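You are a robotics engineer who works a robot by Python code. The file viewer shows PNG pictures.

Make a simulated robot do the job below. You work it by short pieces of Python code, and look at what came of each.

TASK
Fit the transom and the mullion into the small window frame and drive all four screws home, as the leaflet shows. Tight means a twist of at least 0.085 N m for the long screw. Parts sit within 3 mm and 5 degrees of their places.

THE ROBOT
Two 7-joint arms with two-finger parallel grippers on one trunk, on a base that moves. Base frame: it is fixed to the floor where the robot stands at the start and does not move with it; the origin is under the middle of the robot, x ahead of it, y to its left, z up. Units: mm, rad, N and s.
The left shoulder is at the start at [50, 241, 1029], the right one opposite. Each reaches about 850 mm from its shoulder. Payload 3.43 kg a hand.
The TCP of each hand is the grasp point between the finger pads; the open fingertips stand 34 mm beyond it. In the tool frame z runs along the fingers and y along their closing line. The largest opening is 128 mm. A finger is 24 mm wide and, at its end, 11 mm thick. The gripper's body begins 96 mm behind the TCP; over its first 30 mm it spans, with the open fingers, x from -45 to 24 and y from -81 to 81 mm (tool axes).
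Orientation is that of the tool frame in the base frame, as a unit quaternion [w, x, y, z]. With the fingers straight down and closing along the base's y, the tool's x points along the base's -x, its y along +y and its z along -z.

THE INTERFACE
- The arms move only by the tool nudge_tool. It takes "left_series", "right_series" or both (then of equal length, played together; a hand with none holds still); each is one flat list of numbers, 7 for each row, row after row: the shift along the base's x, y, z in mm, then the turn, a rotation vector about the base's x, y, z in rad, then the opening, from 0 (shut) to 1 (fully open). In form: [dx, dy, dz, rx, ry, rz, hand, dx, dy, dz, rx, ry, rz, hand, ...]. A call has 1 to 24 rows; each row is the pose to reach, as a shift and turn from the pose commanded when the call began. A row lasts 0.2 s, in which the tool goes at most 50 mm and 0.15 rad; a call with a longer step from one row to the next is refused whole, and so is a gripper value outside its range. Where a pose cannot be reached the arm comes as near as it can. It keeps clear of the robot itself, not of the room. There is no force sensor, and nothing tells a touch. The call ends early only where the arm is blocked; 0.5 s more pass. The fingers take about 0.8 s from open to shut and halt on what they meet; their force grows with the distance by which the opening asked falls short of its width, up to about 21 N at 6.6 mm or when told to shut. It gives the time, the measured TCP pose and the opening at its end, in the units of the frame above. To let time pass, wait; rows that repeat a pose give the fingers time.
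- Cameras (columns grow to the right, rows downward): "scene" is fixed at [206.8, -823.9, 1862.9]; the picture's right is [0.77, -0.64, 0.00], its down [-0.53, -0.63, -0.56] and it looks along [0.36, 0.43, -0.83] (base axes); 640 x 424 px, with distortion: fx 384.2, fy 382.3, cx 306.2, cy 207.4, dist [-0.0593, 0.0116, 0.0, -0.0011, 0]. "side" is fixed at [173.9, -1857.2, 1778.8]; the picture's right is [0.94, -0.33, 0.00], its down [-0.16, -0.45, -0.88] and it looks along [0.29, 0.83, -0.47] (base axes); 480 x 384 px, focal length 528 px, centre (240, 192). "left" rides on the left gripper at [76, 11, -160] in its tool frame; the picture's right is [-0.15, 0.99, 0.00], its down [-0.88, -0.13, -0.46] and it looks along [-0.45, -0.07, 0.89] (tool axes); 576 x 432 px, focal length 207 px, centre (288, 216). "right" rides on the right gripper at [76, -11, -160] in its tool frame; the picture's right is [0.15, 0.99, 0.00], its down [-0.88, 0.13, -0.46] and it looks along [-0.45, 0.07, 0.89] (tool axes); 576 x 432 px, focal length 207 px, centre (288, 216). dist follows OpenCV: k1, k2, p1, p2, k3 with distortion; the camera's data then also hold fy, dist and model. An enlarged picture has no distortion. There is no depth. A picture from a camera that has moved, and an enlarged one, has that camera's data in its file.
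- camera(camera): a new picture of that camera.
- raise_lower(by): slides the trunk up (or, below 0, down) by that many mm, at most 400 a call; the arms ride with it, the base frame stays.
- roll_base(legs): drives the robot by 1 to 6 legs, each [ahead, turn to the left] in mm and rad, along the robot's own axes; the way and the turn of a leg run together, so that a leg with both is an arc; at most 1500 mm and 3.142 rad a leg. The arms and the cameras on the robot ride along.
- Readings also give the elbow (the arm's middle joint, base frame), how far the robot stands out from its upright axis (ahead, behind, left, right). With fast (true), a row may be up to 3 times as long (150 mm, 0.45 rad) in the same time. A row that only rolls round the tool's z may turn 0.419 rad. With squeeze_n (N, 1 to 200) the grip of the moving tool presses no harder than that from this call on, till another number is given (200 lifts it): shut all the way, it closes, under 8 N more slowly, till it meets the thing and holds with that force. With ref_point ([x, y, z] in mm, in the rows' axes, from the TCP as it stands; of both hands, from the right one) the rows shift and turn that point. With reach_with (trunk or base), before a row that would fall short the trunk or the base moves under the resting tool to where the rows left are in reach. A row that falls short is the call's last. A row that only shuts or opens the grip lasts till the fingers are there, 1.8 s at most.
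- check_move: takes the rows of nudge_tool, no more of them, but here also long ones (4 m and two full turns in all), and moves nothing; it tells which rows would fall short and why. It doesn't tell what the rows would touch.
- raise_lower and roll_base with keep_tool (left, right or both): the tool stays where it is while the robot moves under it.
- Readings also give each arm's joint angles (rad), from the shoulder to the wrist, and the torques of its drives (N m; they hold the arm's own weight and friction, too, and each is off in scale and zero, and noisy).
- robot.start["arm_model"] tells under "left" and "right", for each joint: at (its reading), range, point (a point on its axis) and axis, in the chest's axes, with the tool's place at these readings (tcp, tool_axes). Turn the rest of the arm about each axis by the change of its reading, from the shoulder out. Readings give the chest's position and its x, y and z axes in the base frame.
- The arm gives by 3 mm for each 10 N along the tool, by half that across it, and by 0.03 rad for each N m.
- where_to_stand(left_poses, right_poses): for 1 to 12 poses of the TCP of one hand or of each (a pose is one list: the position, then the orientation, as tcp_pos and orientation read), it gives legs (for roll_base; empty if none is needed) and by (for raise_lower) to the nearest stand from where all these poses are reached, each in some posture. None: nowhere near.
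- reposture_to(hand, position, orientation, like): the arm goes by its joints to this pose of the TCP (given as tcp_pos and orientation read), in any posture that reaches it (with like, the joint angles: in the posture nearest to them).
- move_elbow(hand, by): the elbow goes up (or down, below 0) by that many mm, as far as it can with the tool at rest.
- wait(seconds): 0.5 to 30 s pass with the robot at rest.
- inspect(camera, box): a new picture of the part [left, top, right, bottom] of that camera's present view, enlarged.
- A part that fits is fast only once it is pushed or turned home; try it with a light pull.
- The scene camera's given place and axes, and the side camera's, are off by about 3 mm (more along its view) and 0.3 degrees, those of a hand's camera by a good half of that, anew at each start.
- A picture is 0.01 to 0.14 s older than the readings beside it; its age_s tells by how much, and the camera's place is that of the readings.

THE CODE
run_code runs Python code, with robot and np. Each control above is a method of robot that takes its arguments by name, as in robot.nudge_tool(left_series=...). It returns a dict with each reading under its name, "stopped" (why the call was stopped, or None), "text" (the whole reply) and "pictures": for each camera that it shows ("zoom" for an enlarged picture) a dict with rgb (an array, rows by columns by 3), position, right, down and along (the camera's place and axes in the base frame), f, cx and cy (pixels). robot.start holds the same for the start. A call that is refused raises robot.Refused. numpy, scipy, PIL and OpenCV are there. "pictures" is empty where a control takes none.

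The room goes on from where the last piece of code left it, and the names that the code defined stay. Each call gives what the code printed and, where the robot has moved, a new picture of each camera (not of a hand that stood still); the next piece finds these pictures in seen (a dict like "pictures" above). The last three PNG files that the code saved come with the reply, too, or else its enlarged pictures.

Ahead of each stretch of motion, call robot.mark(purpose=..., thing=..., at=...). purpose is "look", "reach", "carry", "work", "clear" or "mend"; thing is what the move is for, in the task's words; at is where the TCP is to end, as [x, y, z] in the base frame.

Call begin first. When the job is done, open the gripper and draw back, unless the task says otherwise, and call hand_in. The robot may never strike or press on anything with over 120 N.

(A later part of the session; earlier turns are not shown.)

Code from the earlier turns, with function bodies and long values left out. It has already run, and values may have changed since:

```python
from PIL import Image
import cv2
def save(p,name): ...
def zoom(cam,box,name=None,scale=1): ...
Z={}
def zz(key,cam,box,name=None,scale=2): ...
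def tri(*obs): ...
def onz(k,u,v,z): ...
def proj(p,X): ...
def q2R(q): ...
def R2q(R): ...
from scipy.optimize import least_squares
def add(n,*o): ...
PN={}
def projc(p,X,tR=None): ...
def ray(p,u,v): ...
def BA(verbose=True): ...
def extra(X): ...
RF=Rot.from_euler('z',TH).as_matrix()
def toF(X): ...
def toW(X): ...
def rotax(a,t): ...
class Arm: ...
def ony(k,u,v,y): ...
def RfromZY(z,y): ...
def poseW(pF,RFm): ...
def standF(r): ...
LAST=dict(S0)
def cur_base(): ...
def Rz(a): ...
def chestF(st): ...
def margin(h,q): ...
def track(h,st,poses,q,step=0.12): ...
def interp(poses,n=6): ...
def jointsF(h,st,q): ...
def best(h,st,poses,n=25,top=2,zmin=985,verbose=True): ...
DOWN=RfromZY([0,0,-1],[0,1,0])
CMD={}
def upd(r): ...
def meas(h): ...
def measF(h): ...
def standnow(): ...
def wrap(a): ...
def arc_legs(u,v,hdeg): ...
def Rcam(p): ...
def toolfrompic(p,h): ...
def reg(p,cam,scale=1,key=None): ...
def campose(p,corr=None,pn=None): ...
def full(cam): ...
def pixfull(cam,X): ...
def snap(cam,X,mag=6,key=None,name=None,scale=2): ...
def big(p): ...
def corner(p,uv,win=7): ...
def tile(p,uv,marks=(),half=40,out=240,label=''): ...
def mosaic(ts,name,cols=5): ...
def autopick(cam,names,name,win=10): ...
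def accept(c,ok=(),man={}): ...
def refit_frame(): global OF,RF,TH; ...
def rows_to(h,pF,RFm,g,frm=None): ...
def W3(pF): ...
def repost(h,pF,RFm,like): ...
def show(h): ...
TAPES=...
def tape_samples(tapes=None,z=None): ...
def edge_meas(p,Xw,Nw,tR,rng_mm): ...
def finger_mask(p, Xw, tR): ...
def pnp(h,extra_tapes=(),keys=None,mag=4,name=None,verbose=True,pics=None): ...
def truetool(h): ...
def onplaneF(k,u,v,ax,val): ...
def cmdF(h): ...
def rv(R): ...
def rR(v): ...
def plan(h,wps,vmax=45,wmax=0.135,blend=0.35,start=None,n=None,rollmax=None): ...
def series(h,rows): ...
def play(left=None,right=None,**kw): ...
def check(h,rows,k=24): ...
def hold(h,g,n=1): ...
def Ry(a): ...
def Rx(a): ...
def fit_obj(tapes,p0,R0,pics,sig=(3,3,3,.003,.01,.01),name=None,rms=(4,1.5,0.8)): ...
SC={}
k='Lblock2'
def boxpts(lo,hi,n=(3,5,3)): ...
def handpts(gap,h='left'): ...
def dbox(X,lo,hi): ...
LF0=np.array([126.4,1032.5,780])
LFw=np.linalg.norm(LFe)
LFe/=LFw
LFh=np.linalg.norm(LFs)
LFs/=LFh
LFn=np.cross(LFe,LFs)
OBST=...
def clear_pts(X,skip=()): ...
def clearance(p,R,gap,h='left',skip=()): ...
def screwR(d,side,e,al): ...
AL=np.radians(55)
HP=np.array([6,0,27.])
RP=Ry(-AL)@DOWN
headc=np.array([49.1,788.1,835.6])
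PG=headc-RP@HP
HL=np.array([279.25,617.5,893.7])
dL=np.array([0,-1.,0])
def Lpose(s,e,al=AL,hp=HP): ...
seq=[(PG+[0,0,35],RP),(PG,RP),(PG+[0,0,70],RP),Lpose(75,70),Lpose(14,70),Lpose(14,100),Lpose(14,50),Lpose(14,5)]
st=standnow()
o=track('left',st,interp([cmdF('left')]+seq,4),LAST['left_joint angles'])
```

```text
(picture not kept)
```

```python
turn=interp([Lpose(14,100),Lpose(14,50),Lpose(14,5)],3)
print('turn'); s=best('left',st,turn,n=40,top=4)
for az in(0,-30,-60):
    R=Rz(np.radians(az))@RP; pg=headc-R@HP
    print('az',az,clearance(pg,R,26,skip=('block',)))
    path=interp([(pg,R),(pg+[0,0,70],R),Lpose(75,70),Lpose(14,70)],6)
    s=best('left',st,path[::-1],n=30,top=3)
    o=track('left',st,interp([cmdF('left'),(pg+[0,0,35],R)],8)+path+interp([Lpose(14,70),Lpose(14,100),Lpose(14,50),Lpose(14,5)],3),LAST['left_joint angles'])
    for q,e in o[8::3]: print('    ',q.round(2),round(e,4),jointsF('left',st,q)[3].round(0))
```

```text
turn
   m0.06 [ 1.12  0.8  -0.67  0.98 -1.5   1.94 -1.36] [-0.29  0.73  0.31  1.8  -1.02  0.7  -2.86] elbow [  24.  756. 1039.] [-230.  751.  899.]
   m0.06 [ 1.11  0.8  -0.66  0.98 -1.51  1.95 -1.36] [-0.28  0.71  0.32  1.8  -1.05  0.72 -2.85] elbow [  24.  756. 1038.] [-230.  748.  896.]
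   m0.05 [ 1.11  0.79 -0.65  0.98 -1.52  1.96 -1.36] [-0.27  0.69  0.33  1.8  -1.07  0.73 -2.84] elbow [  25.  755. 1036.] [-229.  744.  892.]
   m0.05 [ 1.1   0.79 -0.63  0.98 -1.53  1.96 -1.36] [-0.27  0.68  0.33  1.8  -1.08  0.74 -2.83] elbow [  25.  754. 1035.] [-228.  742.  890.]
az 0 ((46.7, 'table'), (70.8, 'table'))
   m0.10 [-0.82  2.01  0.44  1.56  2.65 -0.86  1.23] [-0.68  0.13  1.17  2.32  1.33 -1.23 -0.67] elbow [ -70.  819. 1206.] [-369.  599.  881.]
   m0.10 [-0.86  1.98  0.51  1.56  2.58 -0.88  1.27] [-0.7   0.14  1.16  2.32  1.34 -1.21 -0.66] elbow [ -74.  823. 1196.] [-373.  602.  885.]
   m0.03 [-1.12  1.87  0.91  1.56  2.35 -0.97  1.41] [-0.9   0.23  1.09  2.32  1.41 -0.99 -0.61] elbow [ -83.  833. 1158.] [-411.  629.  931.]
az -30 ((46.7, 'table'), (70.8, 'table'))
   m0.33 [ 0.61  1.07 -0.32  1.56  1.7  -1.47  1.67] [-0.54  0.42  1.2   1.93  1.65 -1.62 -1.09] elbow [ -80.  810. 1007.] [-321.  684.  884.]
   m0.22 [-0.84  1.99  0.49  1.56  2.6  -0.87  1.26] [-0.55  0.42  1.2   1.93  1.65 -1.61 -1.09] elbow [ -72.  821. 1199.] [-323.  685.  885.]
   m0.19 [-0.82  2.01  0.44  1.56  2.64 -0.86  1.23] [-0.55  0.42  1.2   1.93  1.65 -1.62 -1.09] elbow [ -71.  819. 1205.] [-321.  684.  884.]
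     [ 2.15  2.54 -1.94  1.98  1.97 -1.25 -1.1 ] 0.0 [-385.  733.  983.]
     [ 2.08  2.52 -1.97  1.96  2.02 -1.17 -1.16] 0.0 [-390.  737.  999.]
     [ 2.05  2.5  -1.87  2.    2.05 -1.21 -1.09] 0.0 [-391.  743. 1010.]
     [ 1.82  2.12 -1.81  2.04  1.93 -1.01 -0.03] 0.0 [-324.  816. 1083.]
     [ 1.7   1.51 -1.77  1.6   2.12 -1.12  1.08] 0.0 [-146.  850. 1124.]
     [ 1.67  1.33 -1.8   1.44  2.26 -1.13  1.37] 0.0 [ -92.  838. 1128.]
     [ 1.68  1.32 -1.8   1.53  2.22 -1.07  1.46] 0.0 [ -89.  837. 1129.]
     [ 1.7   1.2  -1.81  1.4   2.24 -1.23  1.56] 0.0 [ -54.  823. 1135.]
     [ 1.71  1.15 -1.83  1.34  2.27 -1.28  1.57] 0.0 [ -42.  817. 1137.]
     [ 1.53  1.58 -1.88  1.87  2.57 -0.4   0.68] 0.0001 [-169.  852. 1116.]
az -60 ((46.7, 'table'), (70.8, 'table'))
   m0.07 [-0.83  2.    0.46  1.56  2.62 -0.87  1.24] [-0.45  0.76  1.    1.53  1.82 -1.88 -1.46] elbow [ -71.  820. 1202.] [-268.  767.  927.]
   m0.03 [ 1.68 -0.18  1.81  1.56 -1.25 -1.9   0.14] [ 2.23  0.87  2.18  1.53 -2.17 -1.55 -2.97] elbow [ 123.  505. 1153.] [ -30.  789. 1229.]
   m0.03 [ 1.63 -0.2   1.73  1.56 -1.18 -1.96  0.16] [ 2.23  0.87  2.18  1.53 -2.17 -1.55 -2.97] elbow [ 124.  502. 1137.] [ -30.  789. 1229.]
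     [ 2.62  2.32 -2.09  1.57  1.92 -1.86 -1.39] 0.0 [-275.  780.  947.]
     [ 2.62  2.33 -2.11  1.56  1.9  -1.85 -1.42] 0.0 [-276.  778.  944.]
     [ 2.61  2.29 -2.05  1.6   1.95 -1.88 -1.33] 0.0 [-273.  786.  953.]
     [ 2.59  2.13 -2.22  1.71  1.94 -1.56 -0.36] 0.0 [-254.  812.  987.]
     [ 2.35  1.47 -2.52  1.54  2.33 -1.07  0.86] 0.0 [-142.  848. 1143.]
     [ 2.21  1.22 -2.54  1.44  2.55 -1.    1.21] 0.0 [ -81.  829. 1180.]
     [ 2.23  1.21 -2.54  1.53  2.52 -0.93  1.29] 0.0 [ -78.  827. 1184.]
     [ 2.16  1.06 -2.52  1.4   2.61 -1.07  1.36] 0.0 [ -41.  807. 1199.]
     [ 2.14  1.01 -2.54  1.34  2.66 -1.12  1.36] 0.0 [ -28.  798. 1203.]
     [ 2.19  1.59 -2.54  1.86  2.55 -0.41  0.7 ] 0.0 [-170.  851. 1113.]
at 22 s; pictures: none, as the robot has not moved
```

```python
RP=Rz(np.radians(-30))@Ry(-AL)@DOWN; PG=headc-RP@HP
p,R=cmdF('right')
robot.mark(purpose='clear',thing='transom',at=W3(p+[0,0,110]))
rowsR=[(p,R,0.5)]; r=play(right=rowsR)
robot.mark(purpose='reach',thing='screw',at=W3(PG))
rowsR=plan('right',[(p+[0,0,110],R,0.5)],vmax=30)
rowsL=plan('left',[(PG+[0,0,28],RP,0.16)],vmax=30,wmax=0.1)
r=play(left=rowsL,right=rowsR); show('left'); show('right')
pnp('left',name='b.png')
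snap('left',toW(headc+[0,0,10]),5,'la','a.png');
```

```text
left t=25.0 pos [ 34.1 796.3 883. ] gap 20.3 q [ 2.2   2.56 -1.95  1.98  1.93 -1.28 -1.09] elbow [-382.  728.  968.] | meas-cmd [ 1.2 -1.2 -1. ] [-0.002  0.001  0.005] tq [-2.52, -5.78, 5.45, 3.3, 0.78, 0.34, 0.15] chest [261.2, -109.1, 1121.8]
right t=25.0 pos [ 278.8  309.2 1006.7] gap 64.1 q [ 1.85  0.08 -1.61  1.13 -1.31  1.67 -0.51] elbow [ 117.   58. 1204.] | meas-cmd [0.3 1.3 1.2] [0.003 0.    0.002] tq [15.4, 0.52, 5.91, -1.55, 0.05, -0.13, -0.02] chest [261.2, -109.1, 1121.8]
pnp: no edges
at 25 s; pictures: scene, right, left, side, a.png
```

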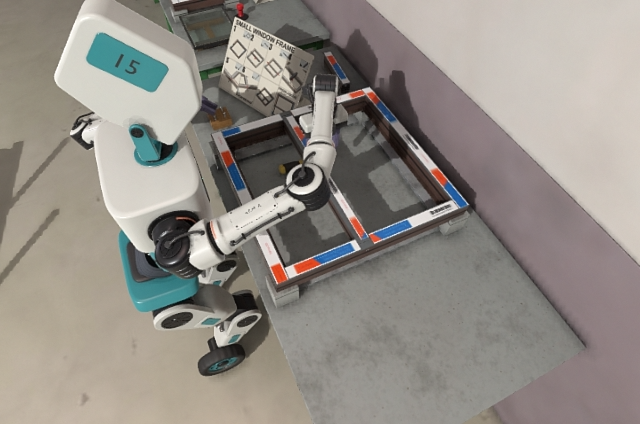

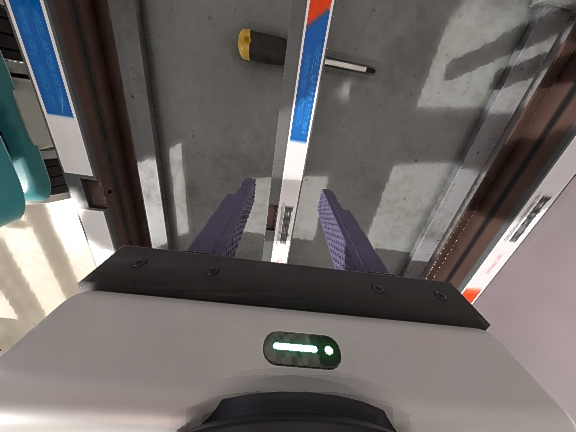

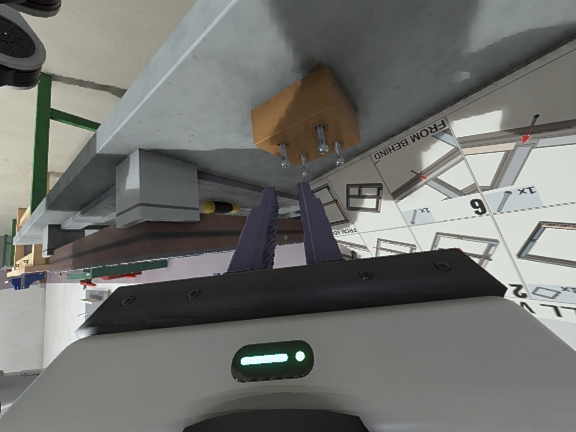

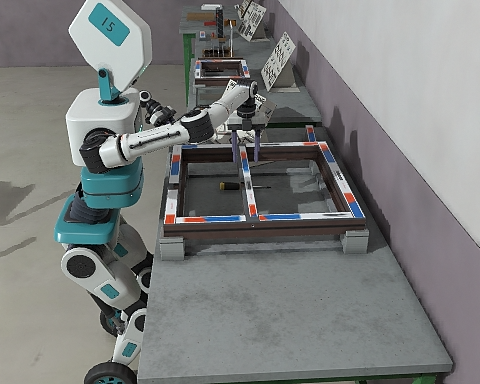

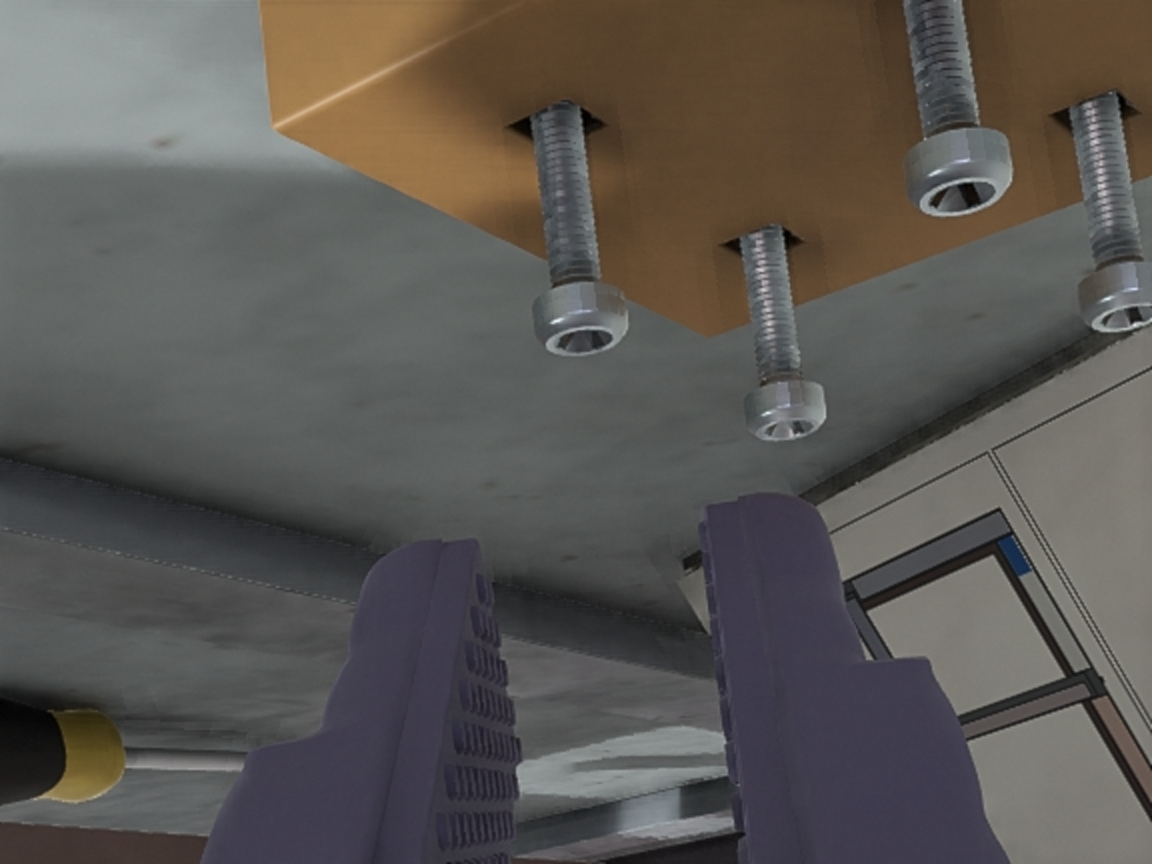

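```python
def pnp_pts(h,obs,sg=2.0):
    f=full(h); sig=np.array([1.2,1.2,1.2,.002,.002,.002])
    def res(x): return np.concatenate([(projc(Z[k],toW(X),campose(Z[k],pn=x))-[u,v])/sg for k,u,v,X in obs]+[x/sig])
    sol=least_squares(res,np.zeros(6),x_scale=sig); PN[f['pose']]=sol.x; t,R=truetool(h)
    print('res',(sol.fun[:-6]*sg).round(1),'pn',sol.x.round(3)); print('true',toF(t).round(2),'true-meas',((t-meas(h)[0])@RF).round(2),'true-cmd',((t-CMD[h][0])@RF).round(2),(rv(R@CMD[h][1].T)@RF).round(4))
def trueF(h):
    t,R=truetool(h); return toF(t),RF.T@R
SC={'a':np.array([49.1,827.95,837.6]),'b':np.array([89.15,828.2,837.6]),'c':np.array([49.1,788.1,837.6]),'d':np.array([89.2,788.2,837.6])}
pnp_pts('left',[('la',580,341,SC['c']),('la',785,431,SC['d']),('la',959,197,SC['a']),('la',1122,318,SC['b']),('la',274,129,[30,768.8,814.8]),('la',710,337,[109.2,768.8,814.8])])
t,R=trueF('left'); print('head in tool after 28 down',R.T@(SC['c']-[0,0,2.2]-t+[0,0,28]))
print(onplaneF('la',576,283,0,49.1-4.5*0.87), onplaneF('la',533,315,2,835),onplaneF('la',628,312,2,835))
print('L hole',pixfull('left',toW(HL)))
snap('left',toW(HL),6,'lh','a.png');
```

```text
res [ 0.2  1.   1.  -1.  -2.7  2.1  3.5  0.2 -0.4 -1.2 -1.7 -1.4] pn [-1.446 -0.408  1.372  0.001  0.001  0.001]
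true [ 31.53 796.78 883.96] true-meas [-2.59  0.5   0.96] true-cmd [-1.4  -0.66 -0.04] [-0.002 -0.001  0.004]
head in tool after 28 down [ 5.665  1.234 27.805]
[ 45.18 790.95 833.68] [ 45.41 785.51 835.  ] [ 52.19 791.99 835.  ]
L hole [285.198 237.55 ]
at 25 s; pictures: a.png
```

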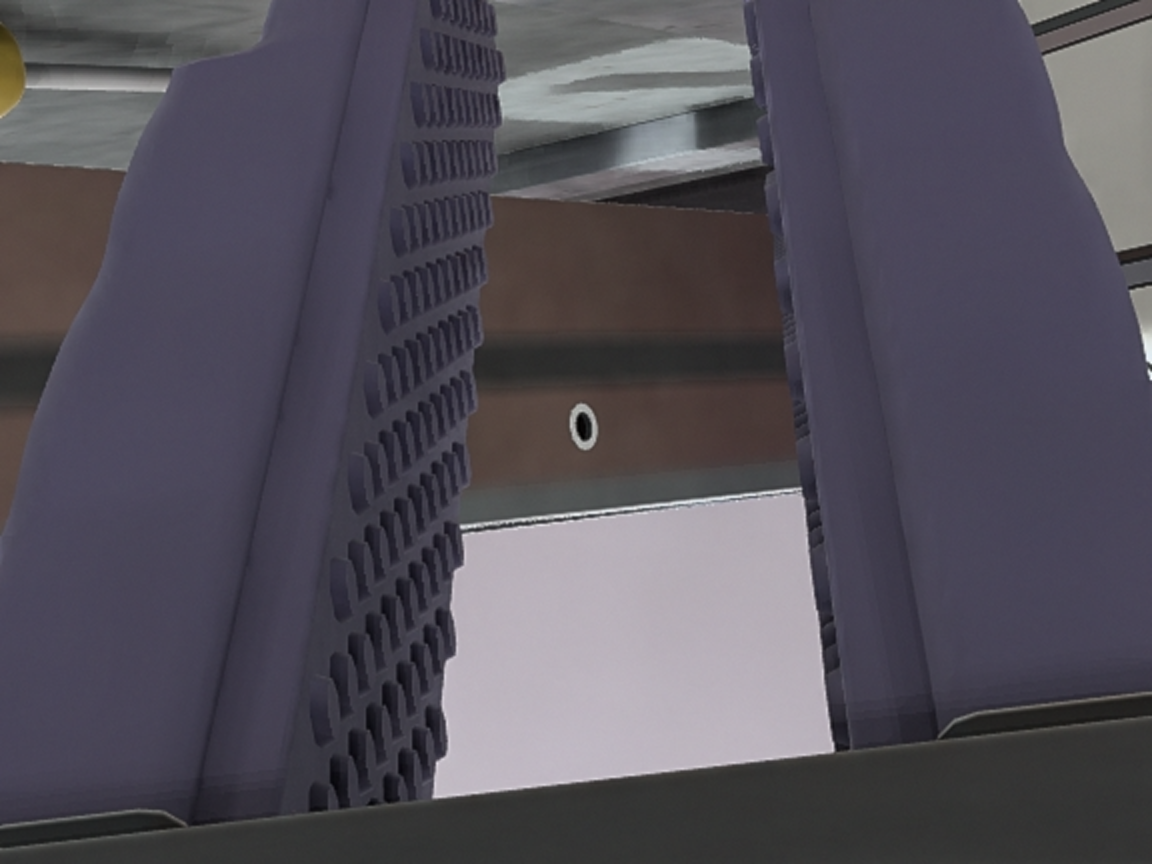

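```python
print('L hole',onplaneF('lh',583,426,1,618))
p,Rc=cmdF('left'); t,R=trueF('left'); dl=R@(np.array([5.665,1.234,27.805])-HP)
pg=p+[0,0,-28]+dl
rows=plan('left',[(pg+[0,0,12],Rc,0.16),(pg,Rc,0.16)],vmax=10)+[(pg,Rc,0.0)]
r=play(left=rows); show('left')
snap('left',toW(headc),6,'la','a.png'); snap('scene',toW(headc),6,'sa','b.png');
```

```text
L hole [279.94 618.   893.58]
left t=27.1 pos [ 32.9 796.3 855.3] gap 7.9 q [ 2.07  2.52 -2.04  1.94  2.02 -1.12 -1.22] elbow [-392.  739.  998.] | meas-cmd [-1.4 -1.7 -0.5] [-0.002  0.001  0.005] tq [-2.85, -4.83, 6.02, 3.21, 0.89, 0.23, 0.08] chest [261.2, -109.1, 1122.2]
at 27 s; pictures: scene, left, side, a.png, b.png
```

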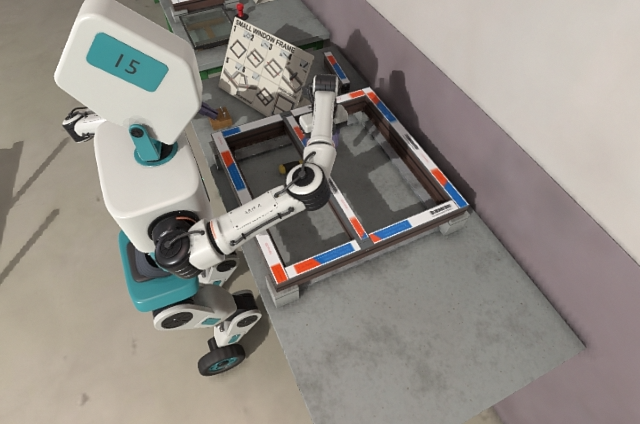

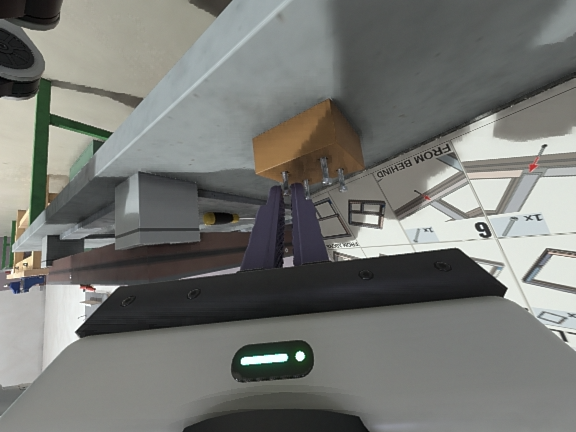

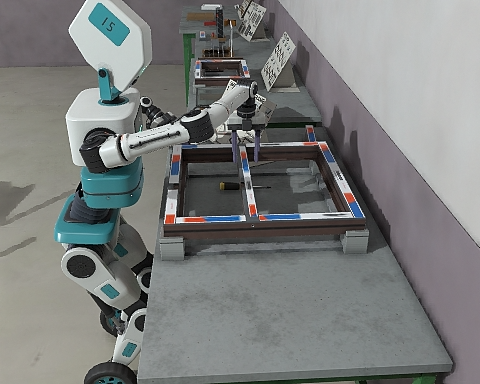

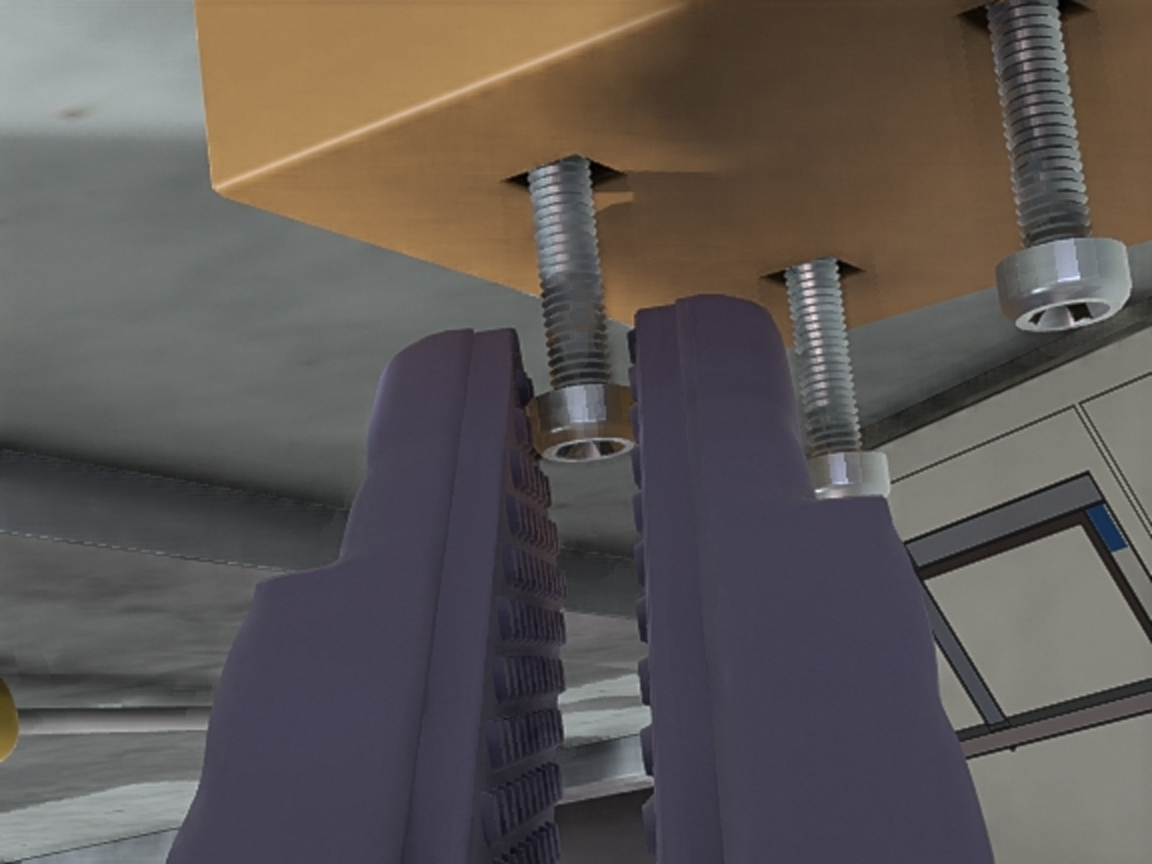

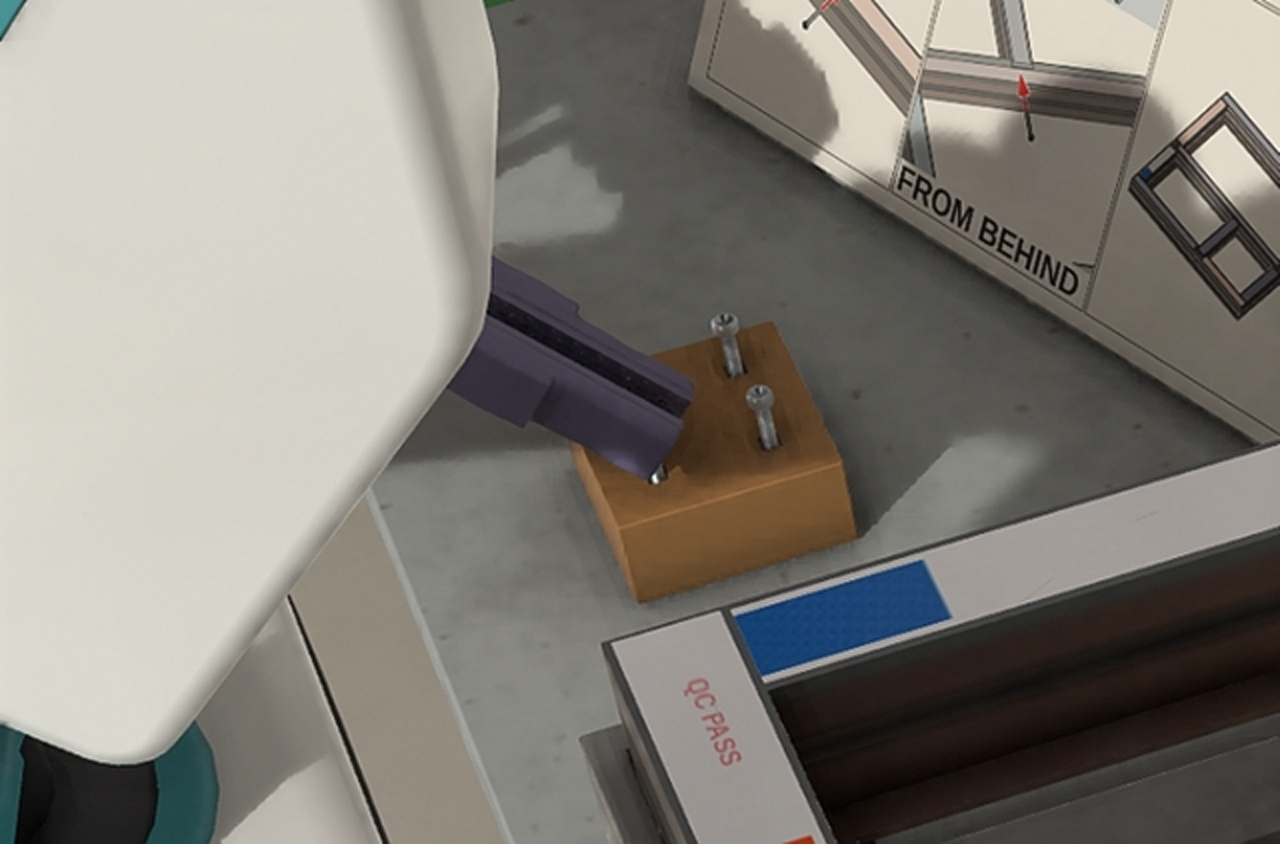

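```python
pnp_pts('left',[('la',1070,314,SC['a']),('la',213,189,[30,768.8,814.8]),('la',565,178,[49.3,788.3,814.8]),('la',812,273,[89.4,788.2,814.8])])
t,R=trueF('left'); print('head in tool',R.T@(SC['c']-[0,0,2.2]-t),'axis',R.T@[0,0,-1])
p,Rc=cmdF('left')
pe,Re=Lpose(77,70)
rows=plan('left',[(p+[0,0,42],Rc,0)],vmax=12)
rows2=plan('left',[(p+[25,-5,85],Rc,0),(pe+[0,0,12],Re,0),(pe,Re,0)],start=(p+[0,0,42],Rc,0),vmax=30,wmax=0.135)
D0=np.array([np.sin(AL),0,np.cos(AL)])
for pp,RR,g in rows2[::2]: print(pp.round(0),clearance(pp,RR,8),clear_pts(np.array([pp+RR@(HP+52*D0)])))
print(len(rows),len(rows2)); tx=check('left',rows+rows2)
Image.fromarray(np.zeros((8,8,3),np.uint8)).save('a.png')
```

```text
res [-2.   4.3  1.8  2.  -0.5 -5.1  0.9 -2.2] pn [ 0.378 -2.003 -0.592  0.003  0.001  0.001]
true [ 32.98 796.76 854.86] true-meas [ 0.13  0.41 -0.44] true-cmd [-1.3  -1.32 -0.95] [-0.     0.     0.004]
head in tool [ 5.447  0.479 26.144] axis [0.819 0.    0.574]
[ 39. 797. 906.] ((38.8, 'block'), (62.9, 'block')) (-4.3, 'block')
[ 66. 791. 940.] ((72.2, 'block'), (96.7, 'block')) (30.0, 'block')
[ 92. 781. 938.] ((66.4, 'block'), (92.1, 'block')) (29.9, 'block')
[118. 771. 936.] ((65.7, 'block'), (88.6, 'block')) (41.5, 'block')
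[145. 762. 934.] ((73.7, 'block'), (88.6, 'block')) (64.7, 'block')
[171. 752. 932.] ((89.7, 'block'), (95.4, 'block')) (85.4, 'L')
[197. 743. 929.] ((93.6, 'leaf'), (109.8, 'block')) (67.0, 'L')
[223. 733. 927.] ((75.5, 'leaf'), (95.8, 'leaf')) (50.3, 'L')
[250. 723. 925.] ((56.5, 'leaf'), (72.7, 'leaf')) (35.8, 'L')
[273. 715. 920.] ((39.1, 'leaf'), (49.8, 'leaf')) (25.0, 'L')
5 20
check left every row is in reach
at 27 s; pictures: scene, side, a.png
```

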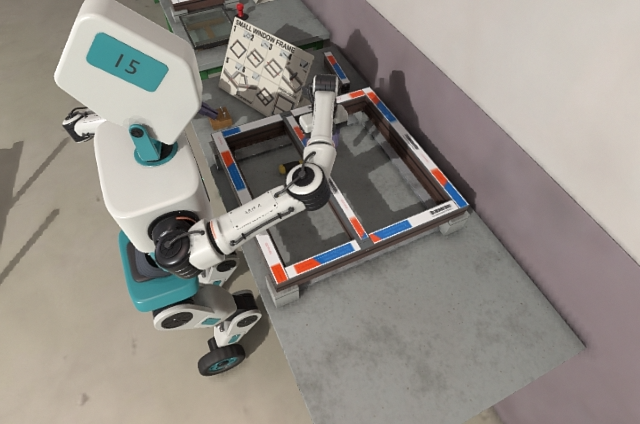

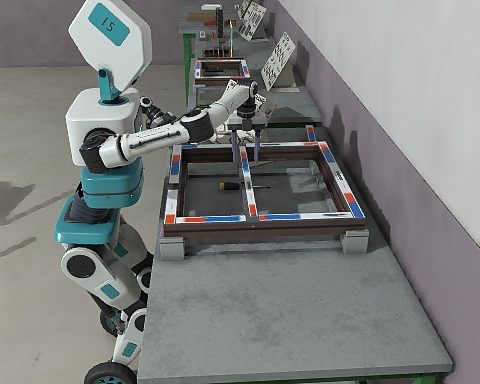

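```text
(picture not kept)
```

```python
robot.mark(purpose='carry',thing='screw',at=W3(Lpose(14,70)[0]))
r=play(left=plan('left',[(p+[0,0,50],Rc,0)],vmax=12)[:-1]+plan('left',[(p+[0,0,62],Rc,0),(p+[25,-5,88],Rc,0),(pe+[0,0,12],Re,0),(pe,Re,0)],start=(p+[0,0,46],Rc,0),vmax=30,wmax=0.14,n=20)); show('left')
pnp('left',name='c.png')
snap('left',toW(HL+[0,35,0]),4,'la','a.png'); snap('scene',toW(HL+[0,50,0]),6,'sa','b.png');
```

```text
left t=32.8 pos [271.6 713.8 911. ] gap 7.9 q [ 1.35  1.34 -1.41  1.38  2.18 -1.21  1.35] elbow [ -96.  838. 1110.] | meas-cmd [-1.3 -1.1 -0.2] [-0.005 -0.005  0.006] tq [9.98, 2.77, 6.69, 0.82, 0.8, 0.24, 0.08] chest [261.4, -109.0, 1129.2]
pnp left N 927 med 0.21 pn [ 1.03 -1.51 -0.72] [-0.001 -0.002  0.003] sd [0.06 0.19 0.2 ] [0.    0.001 0.001]
   true [270.97 713.68 911.83] true-meas [-0.64 -0.07  0.83] [ 0.002 -0.002  0.003] true-cmd [-1.89 -1.22  0.58] [-0.003 -0.006  0.009]
at 33 s; pictures: scene, left, side, c.png, a.png, b.png
```

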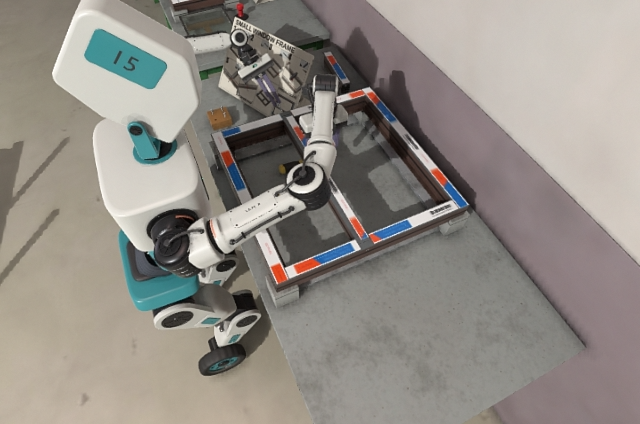

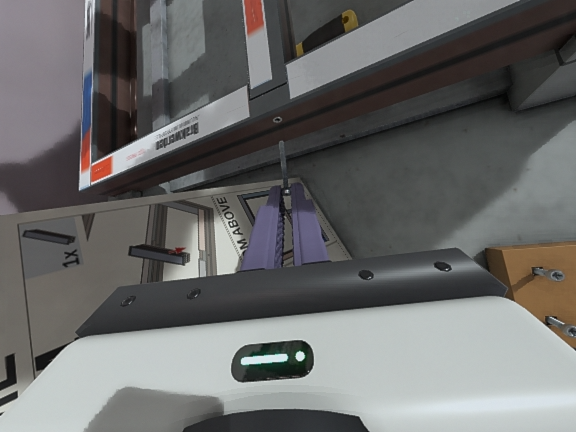

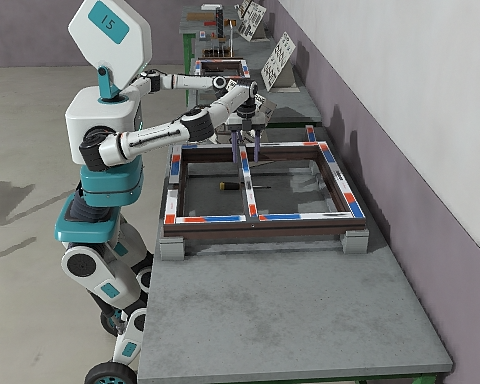

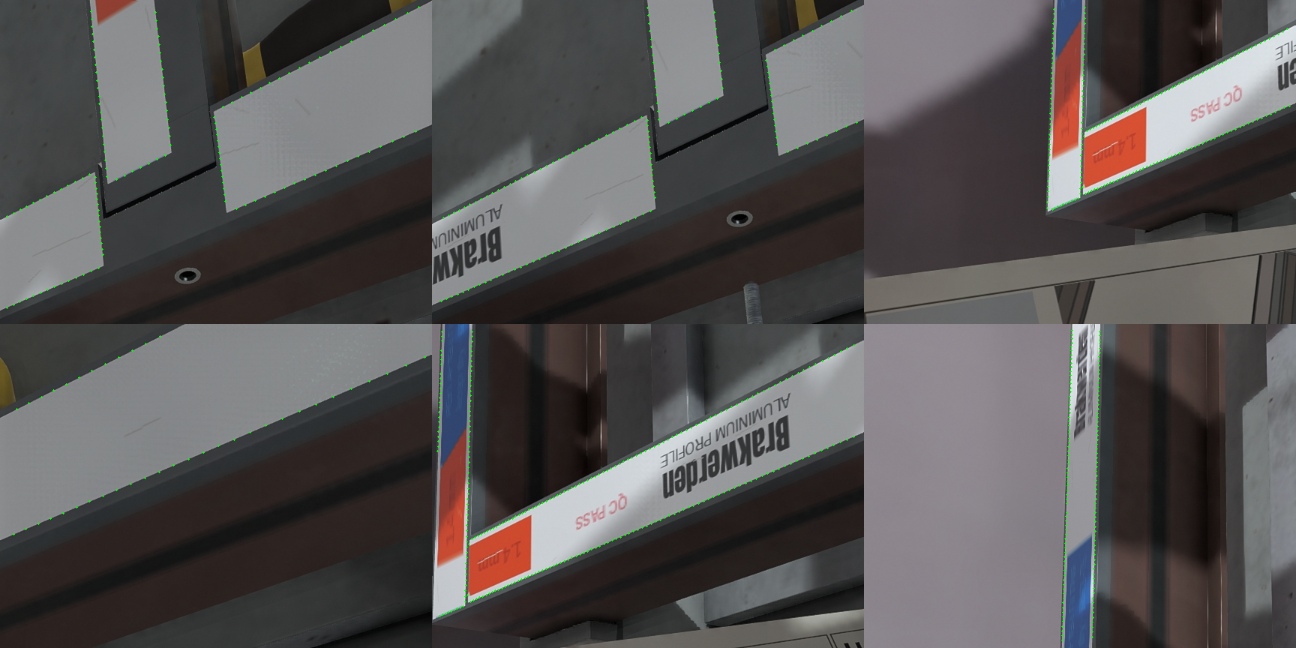

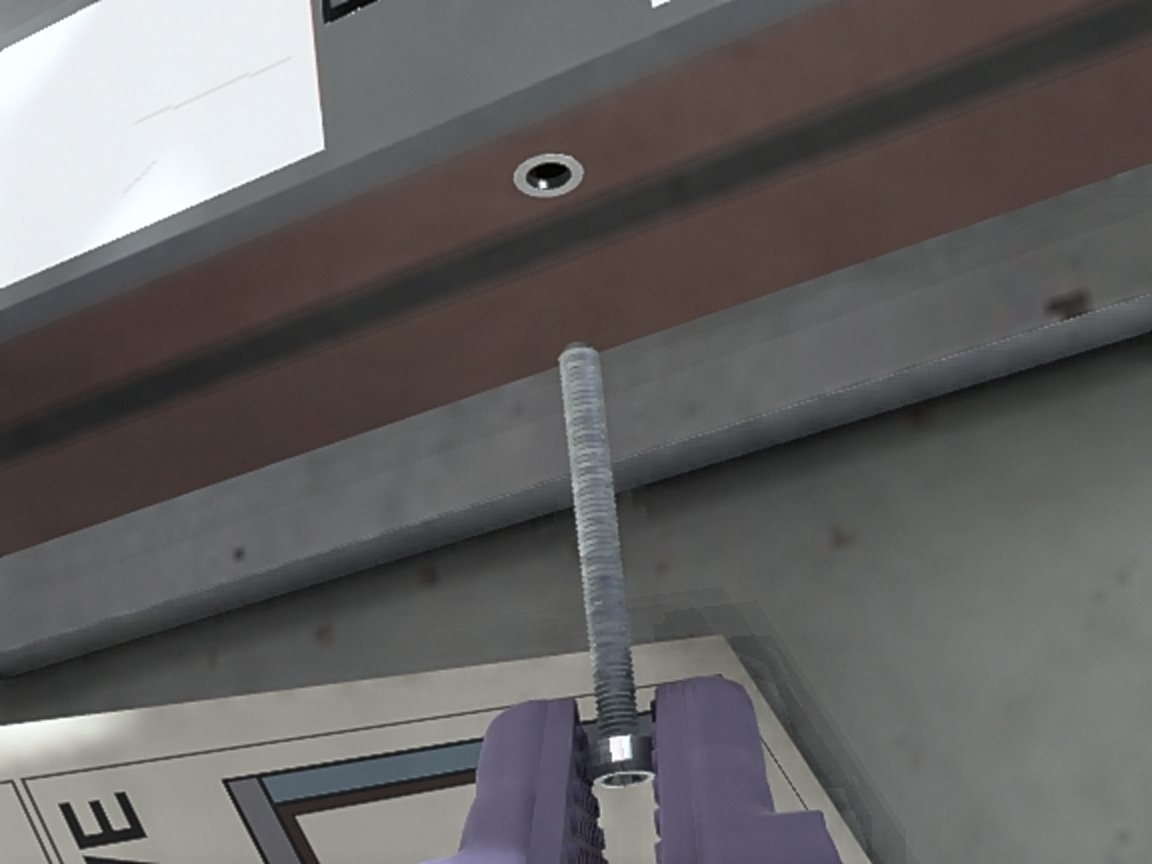

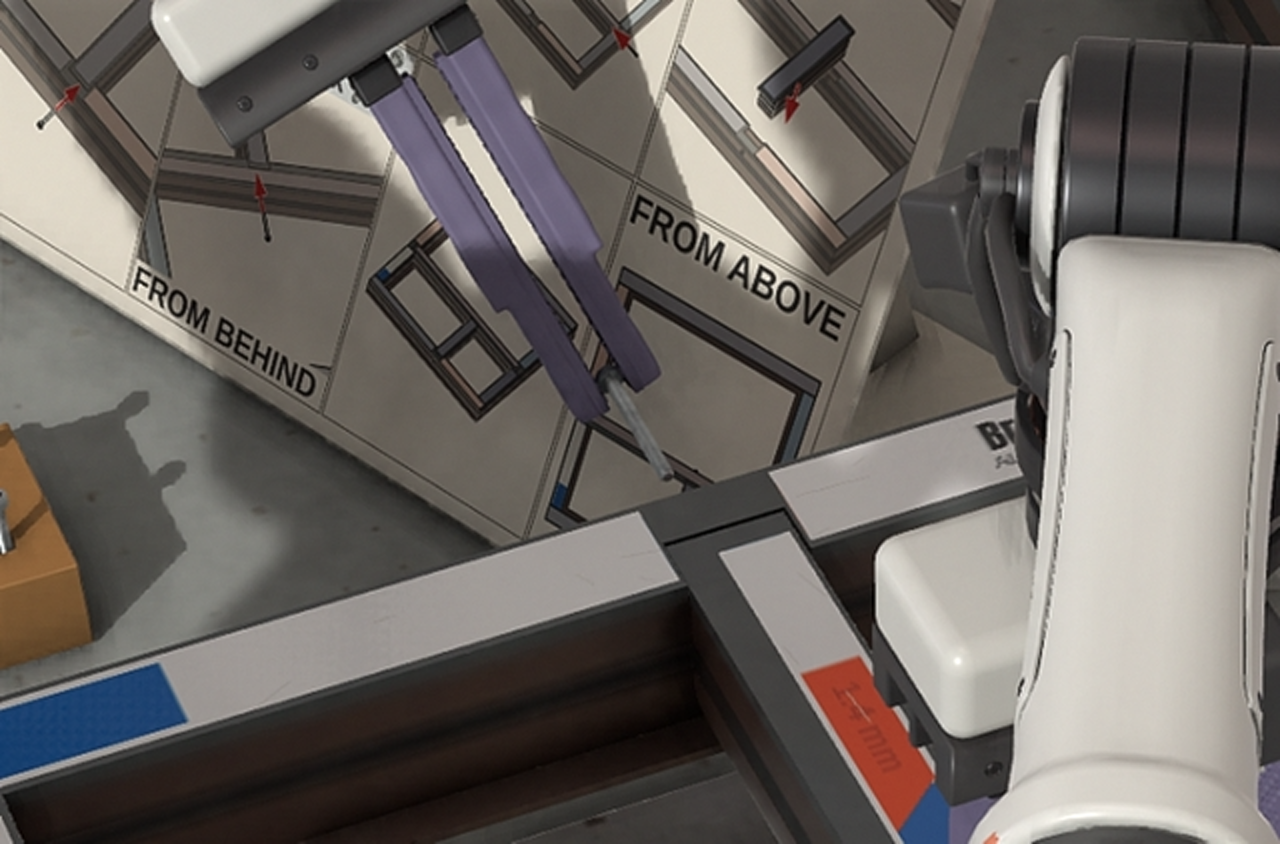

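```python
X,e=tri(('la',548.5,175.5),('lh',583,426)); print('hole',toF(X),e,onplaneF('la',548.5,175.5,2,893.6))
t,R=trueF('left')
def tool_ray(k,u,v):
    o,d=ray(k,u,v); p=Z[k]; tt,RR=p['tool']; pn=PN.get(p['pose'],np.zeros(6)); tt=tt+pn[:3]; RR=rR(pn[3:])@RR; return RR.T@(o-tt),RR.T@d
def near(o,d,X): return o+d*((X-o)@d)
ht=near(*tool_ray('la',624,779),np.array([5.45,0.3,26.1])-2.2*D0); print('head top (tool)',ht,t+R@ht)
tp=near(*tool_ray('la',579,350),ht+54*D0); print('tip (tool) by ray',tp,np.linalg.norm(tp-ht),(tp-ht)/np.linalg.norm(tp-ht),t+R@tp)
X,e=tri(('la',579,350),('sa',668,475)); print('tip tri',toF(X),e,R.T@(toF(X)-t))
pl=snap('left',toW(t+R@(tp-15*D0)),6,'la2')
ps=snap('side',toW(HL+[0,50,0]),6,'da')
ts=[tile(Z['sa'],projc('sa',toW(t+R@tp)),[(projc('sa',toW(t+R@tp)),(0,255,0))],half=30,out=400),tile(pl,projc(pl,toW(t+R@tp)),[(projc(pl,toW(t+R@tp)),(0,255,0))],half=60,out=400),tile(ps,projc(ps,toW(t+R@tp)),[(projc(ps,toW(t+R@tp)),(0,255,0))],half=60,out=400)]
mosaic(ts,'a.png',3)
```

```text
hole [279.029 618.394 893.7  ] [0.2, 0.2] [278.98 618.2  893.6 ]
head top (tool) [ 4.059 -0.065 24.975] [277.489 696.039 894.909]
tip (tool) by ray [47.831  0.865 55.935] 53.62285643515086 [0.816 0.017 0.577] [277.16  642.419 894.506]
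tip tri [277.276 642.807 895.2  ] [0.4, 0.4] [47.866  0.512 55.214]
at 33 s; pictures: a.png
```

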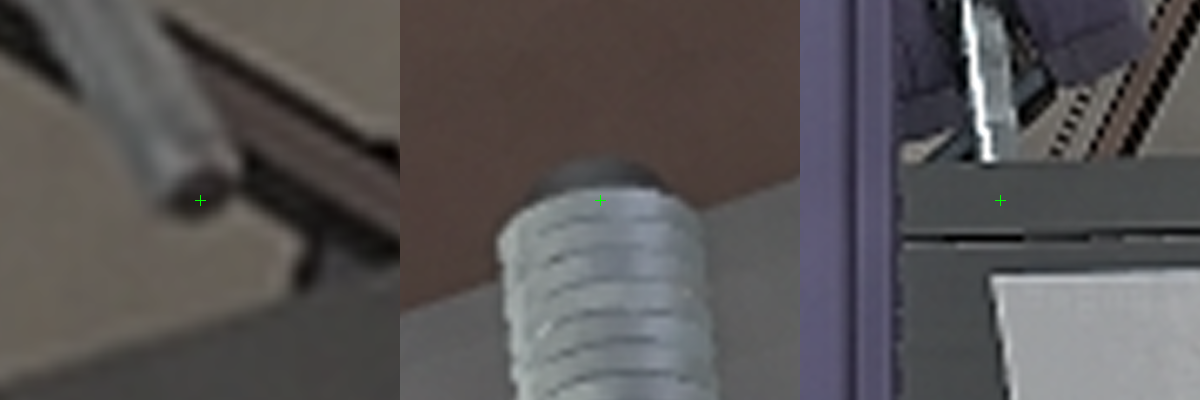

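```python
X,e=tri(('la2',*(projc('la2',toW(t+R@tp))+[-1.2,-2.7])),('sa',*(projc('sa',toW(t+R@tp))+[-0.3,-1.5]))); print(toF(X),e)
TIP=R.T@(toF(X)-t); TIP[1]=0.8; HT=ht.copy(); DS=(TIP-HT)/np.linalg.norm(TIP-HT); print(TIP,HT,DS)
HL=np.array([279.05,618.2,893.65])
def align_cmd(h,pt_tool,d_tool,target,dirn,gain_rot=1.0):
    """command that puts the tool point at target with the tool direction along dirn, from the true pose now"""
    t,R=trueF(h); pc,Rc=cmdF(h); a=R@d_tool; w=np.cross(a,dirn); w=w/max(np.linalg.norm(w),1e-9)*np.arccos(np.clip(a@dirn,-1,1))*gain_rot
    Rn=rR(w)@R; tn=np.asarray(target)-Rn@pt_tool
    return pc+(tn-t),rR(w)@Rc
pn_,Rn_=align_cmd('left',TIP,DS,HL-dL*3,dL)
r=play(left=plan('left',[(pn_,Rn_,0)],vmax=7)); show('left')
pnp('left'); t,R=trueF('left'); print('tip',t+R@TIP,'dir',R@DS)
pl=snap('left',toW(HL+[0,10,0]),6,'la')
im=big(pl)
for Xp,col in((HL,(0,255,0)),(t+R@TIP,(255,0,255)),(HL-dL*3,(255,255,0))):
    q=projc(pl,toW(Xp)); cv2.drawMarker(im,(int(round(q[0])),int(round(q[1]))),col,cv2.MARKER_CROSS,9,1)
q=projc(pl,toW(HL)).astype(int); Image.fromarray(cv2.resize(im[q[1]-90:q[1]+150,q[0]-160:q[0]+160],None,fx=3,fy=3,interpolation=cv2.INTER_CUBIC)).save('a.png')
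```

```text
[277.066 642.438 895.1  ] [0.1, 0.1]
[48.154  0.8   55.442] [ 4.059 -0.065 24.975] [0.823 0.016 0.568]
left t=34.1 pos [274.4 693.5 910.1] gap 7.9 q [ 1.35  1.33 -1.41  1.44  2.15 -1.18  1.42] elbow [ -93.  841. 1112.] | meas-cmd [ 0.1 -0.1  0.1] [-0.001  0.005 -0.004] tq [9.19, 2.47, 6.6, 0.48, 0.76, 0.25, 0.08] chest [261.6, -109.2, 1129.2]
pnp left N 883 med 0.21 pn [ 1.02 -2.05 -1.54] [-0.002 -0.002  0.003] sd [0.05 0.15 0.18] [0.    0.001 0.   ]
   true [273.1  692.57 910.83] true-meas [-1.31 -0.89  0.73] [ 0.001 -0.004  0.004] true-cmd [-1.17 -0.98  0.78] [ 0.001  0.    -0.001]
tip [278.993 621.438 893.551] dir [-0.009 -1.    -0.004]
at 34 s; pictures: scene, left, side, a.png
```

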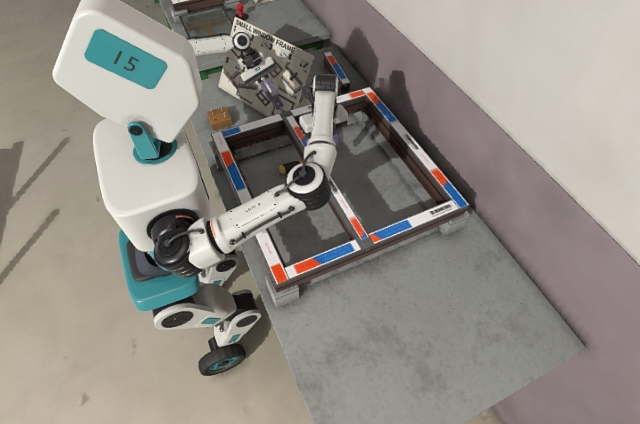

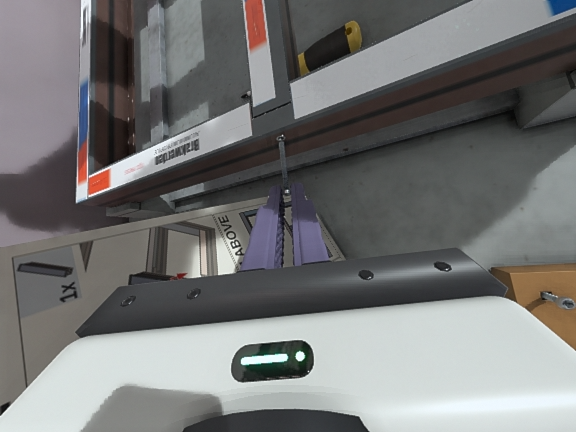

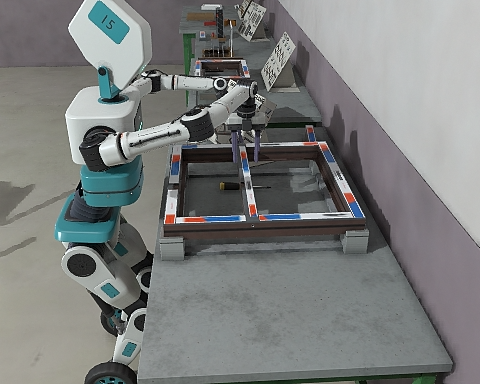

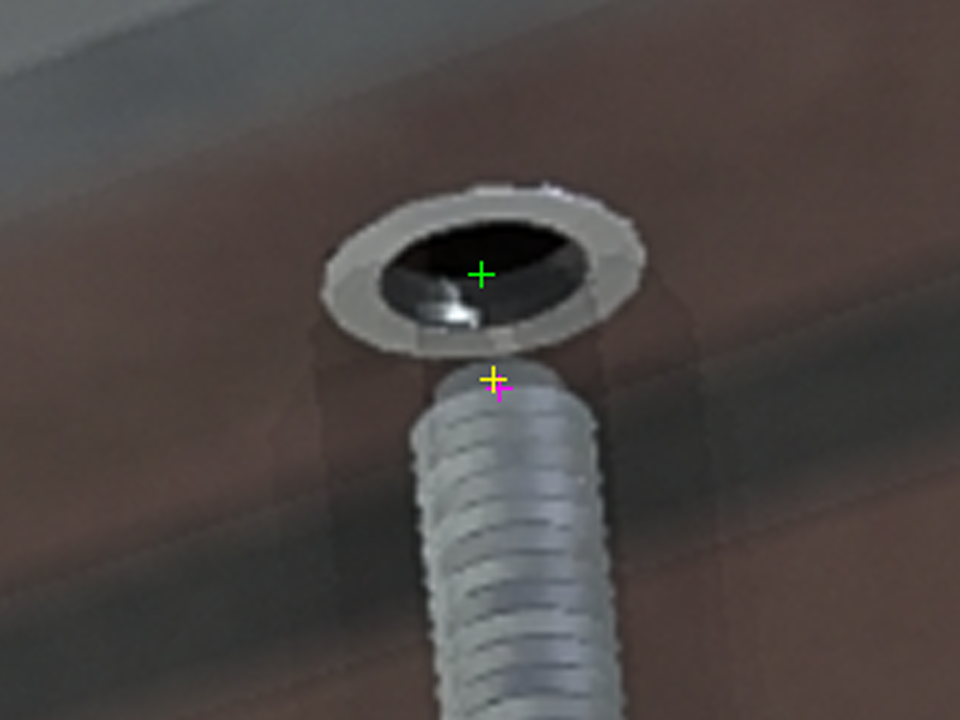

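```python
def crop(p,Xc,marks=(),w=160,h=120,k=3,name=None,lines=()):
    im=big(p); q=projc(p,toW(Xc)); M=np.array([[k,0,k*w-k*q[0]],[0,k,k*h-k*q[1]]]); t=cv2.warpAffine(im,M,(int(2*k*w),int(2*k*h)),flags=cv2.INTER_CUBIC)
    for Xp,col in marks:
        a=M@[*projc(p,toW(Xp)),1]; cv2.drawMarker(t,(int(round(a[0])),int(round(a[1]))),col,cv2.MARKER_CROSS,13,1)
    for Xs,col in lines:
        a=np.array([M@[*b,1] for b in projc(p,toW(Xs))]); cv2.polylines(t,[np.round(a*16).astype(np.int32)],False,col,1,cv2.LINE_AA,4)
    if name: Image.fromarray(t).save(name)
    return t,M
G,Mg,Ye=(0,255,0),(255,0,255),(255,255,0)
pn_,Rn_=align_cmd('left',TIP,DS,HL+dL*5,dL,0.3)
r=play(left=plan('left',[(pn_,Rn_,0)],vmax=3)); show('left')
pnp('left'); t,R=trueF('left'); print('tip',t+R@TIP,'dir',R@DS)
pl=snap('left',toW(HL+[0,25,0]),5,'la'); crop(pl,HL+[0,25,0],[(HL,G),(t+R@HT,Mg),(t+R@TIP,Mg)],w=200,h=330,k=1.4,name='a.png');
```

```text
left t=35.3 pos [276.1 685.  910.9] gap 7.9 q [ 1.35  1.33 -1.41  1.47  2.13 -1.16  1.46] elbow [ -93.  841. 1112.] | meas-cmd [ 2.  -0.3  0.8] [0.001 0.003 0.001] tq [9.98, 1.91, 6.94, 0.87, 0.71, 0.22, 0.16] chest [261.6, -109.1, 1129.2]
pnp left N 875 med 0.22 pn [-0.02 -0.75  0.29] [ 0.    -0.002  0.004] sd [0.05 0.14 0.18] [0.    0.001 0.   ]
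   true [273.24 684.62 910.33] true-meas [-2.88 -0.39 -0.57] [ 0.001 -0.002  0.004] true-cmd [-0.89 -0.7   0.26] [0.002 0.001 0.005]
tip [279.744 613.538 893.066] dir [-0.001 -1.    -0.003]
at 35 s; pictures: scene, left, side, a.png
```

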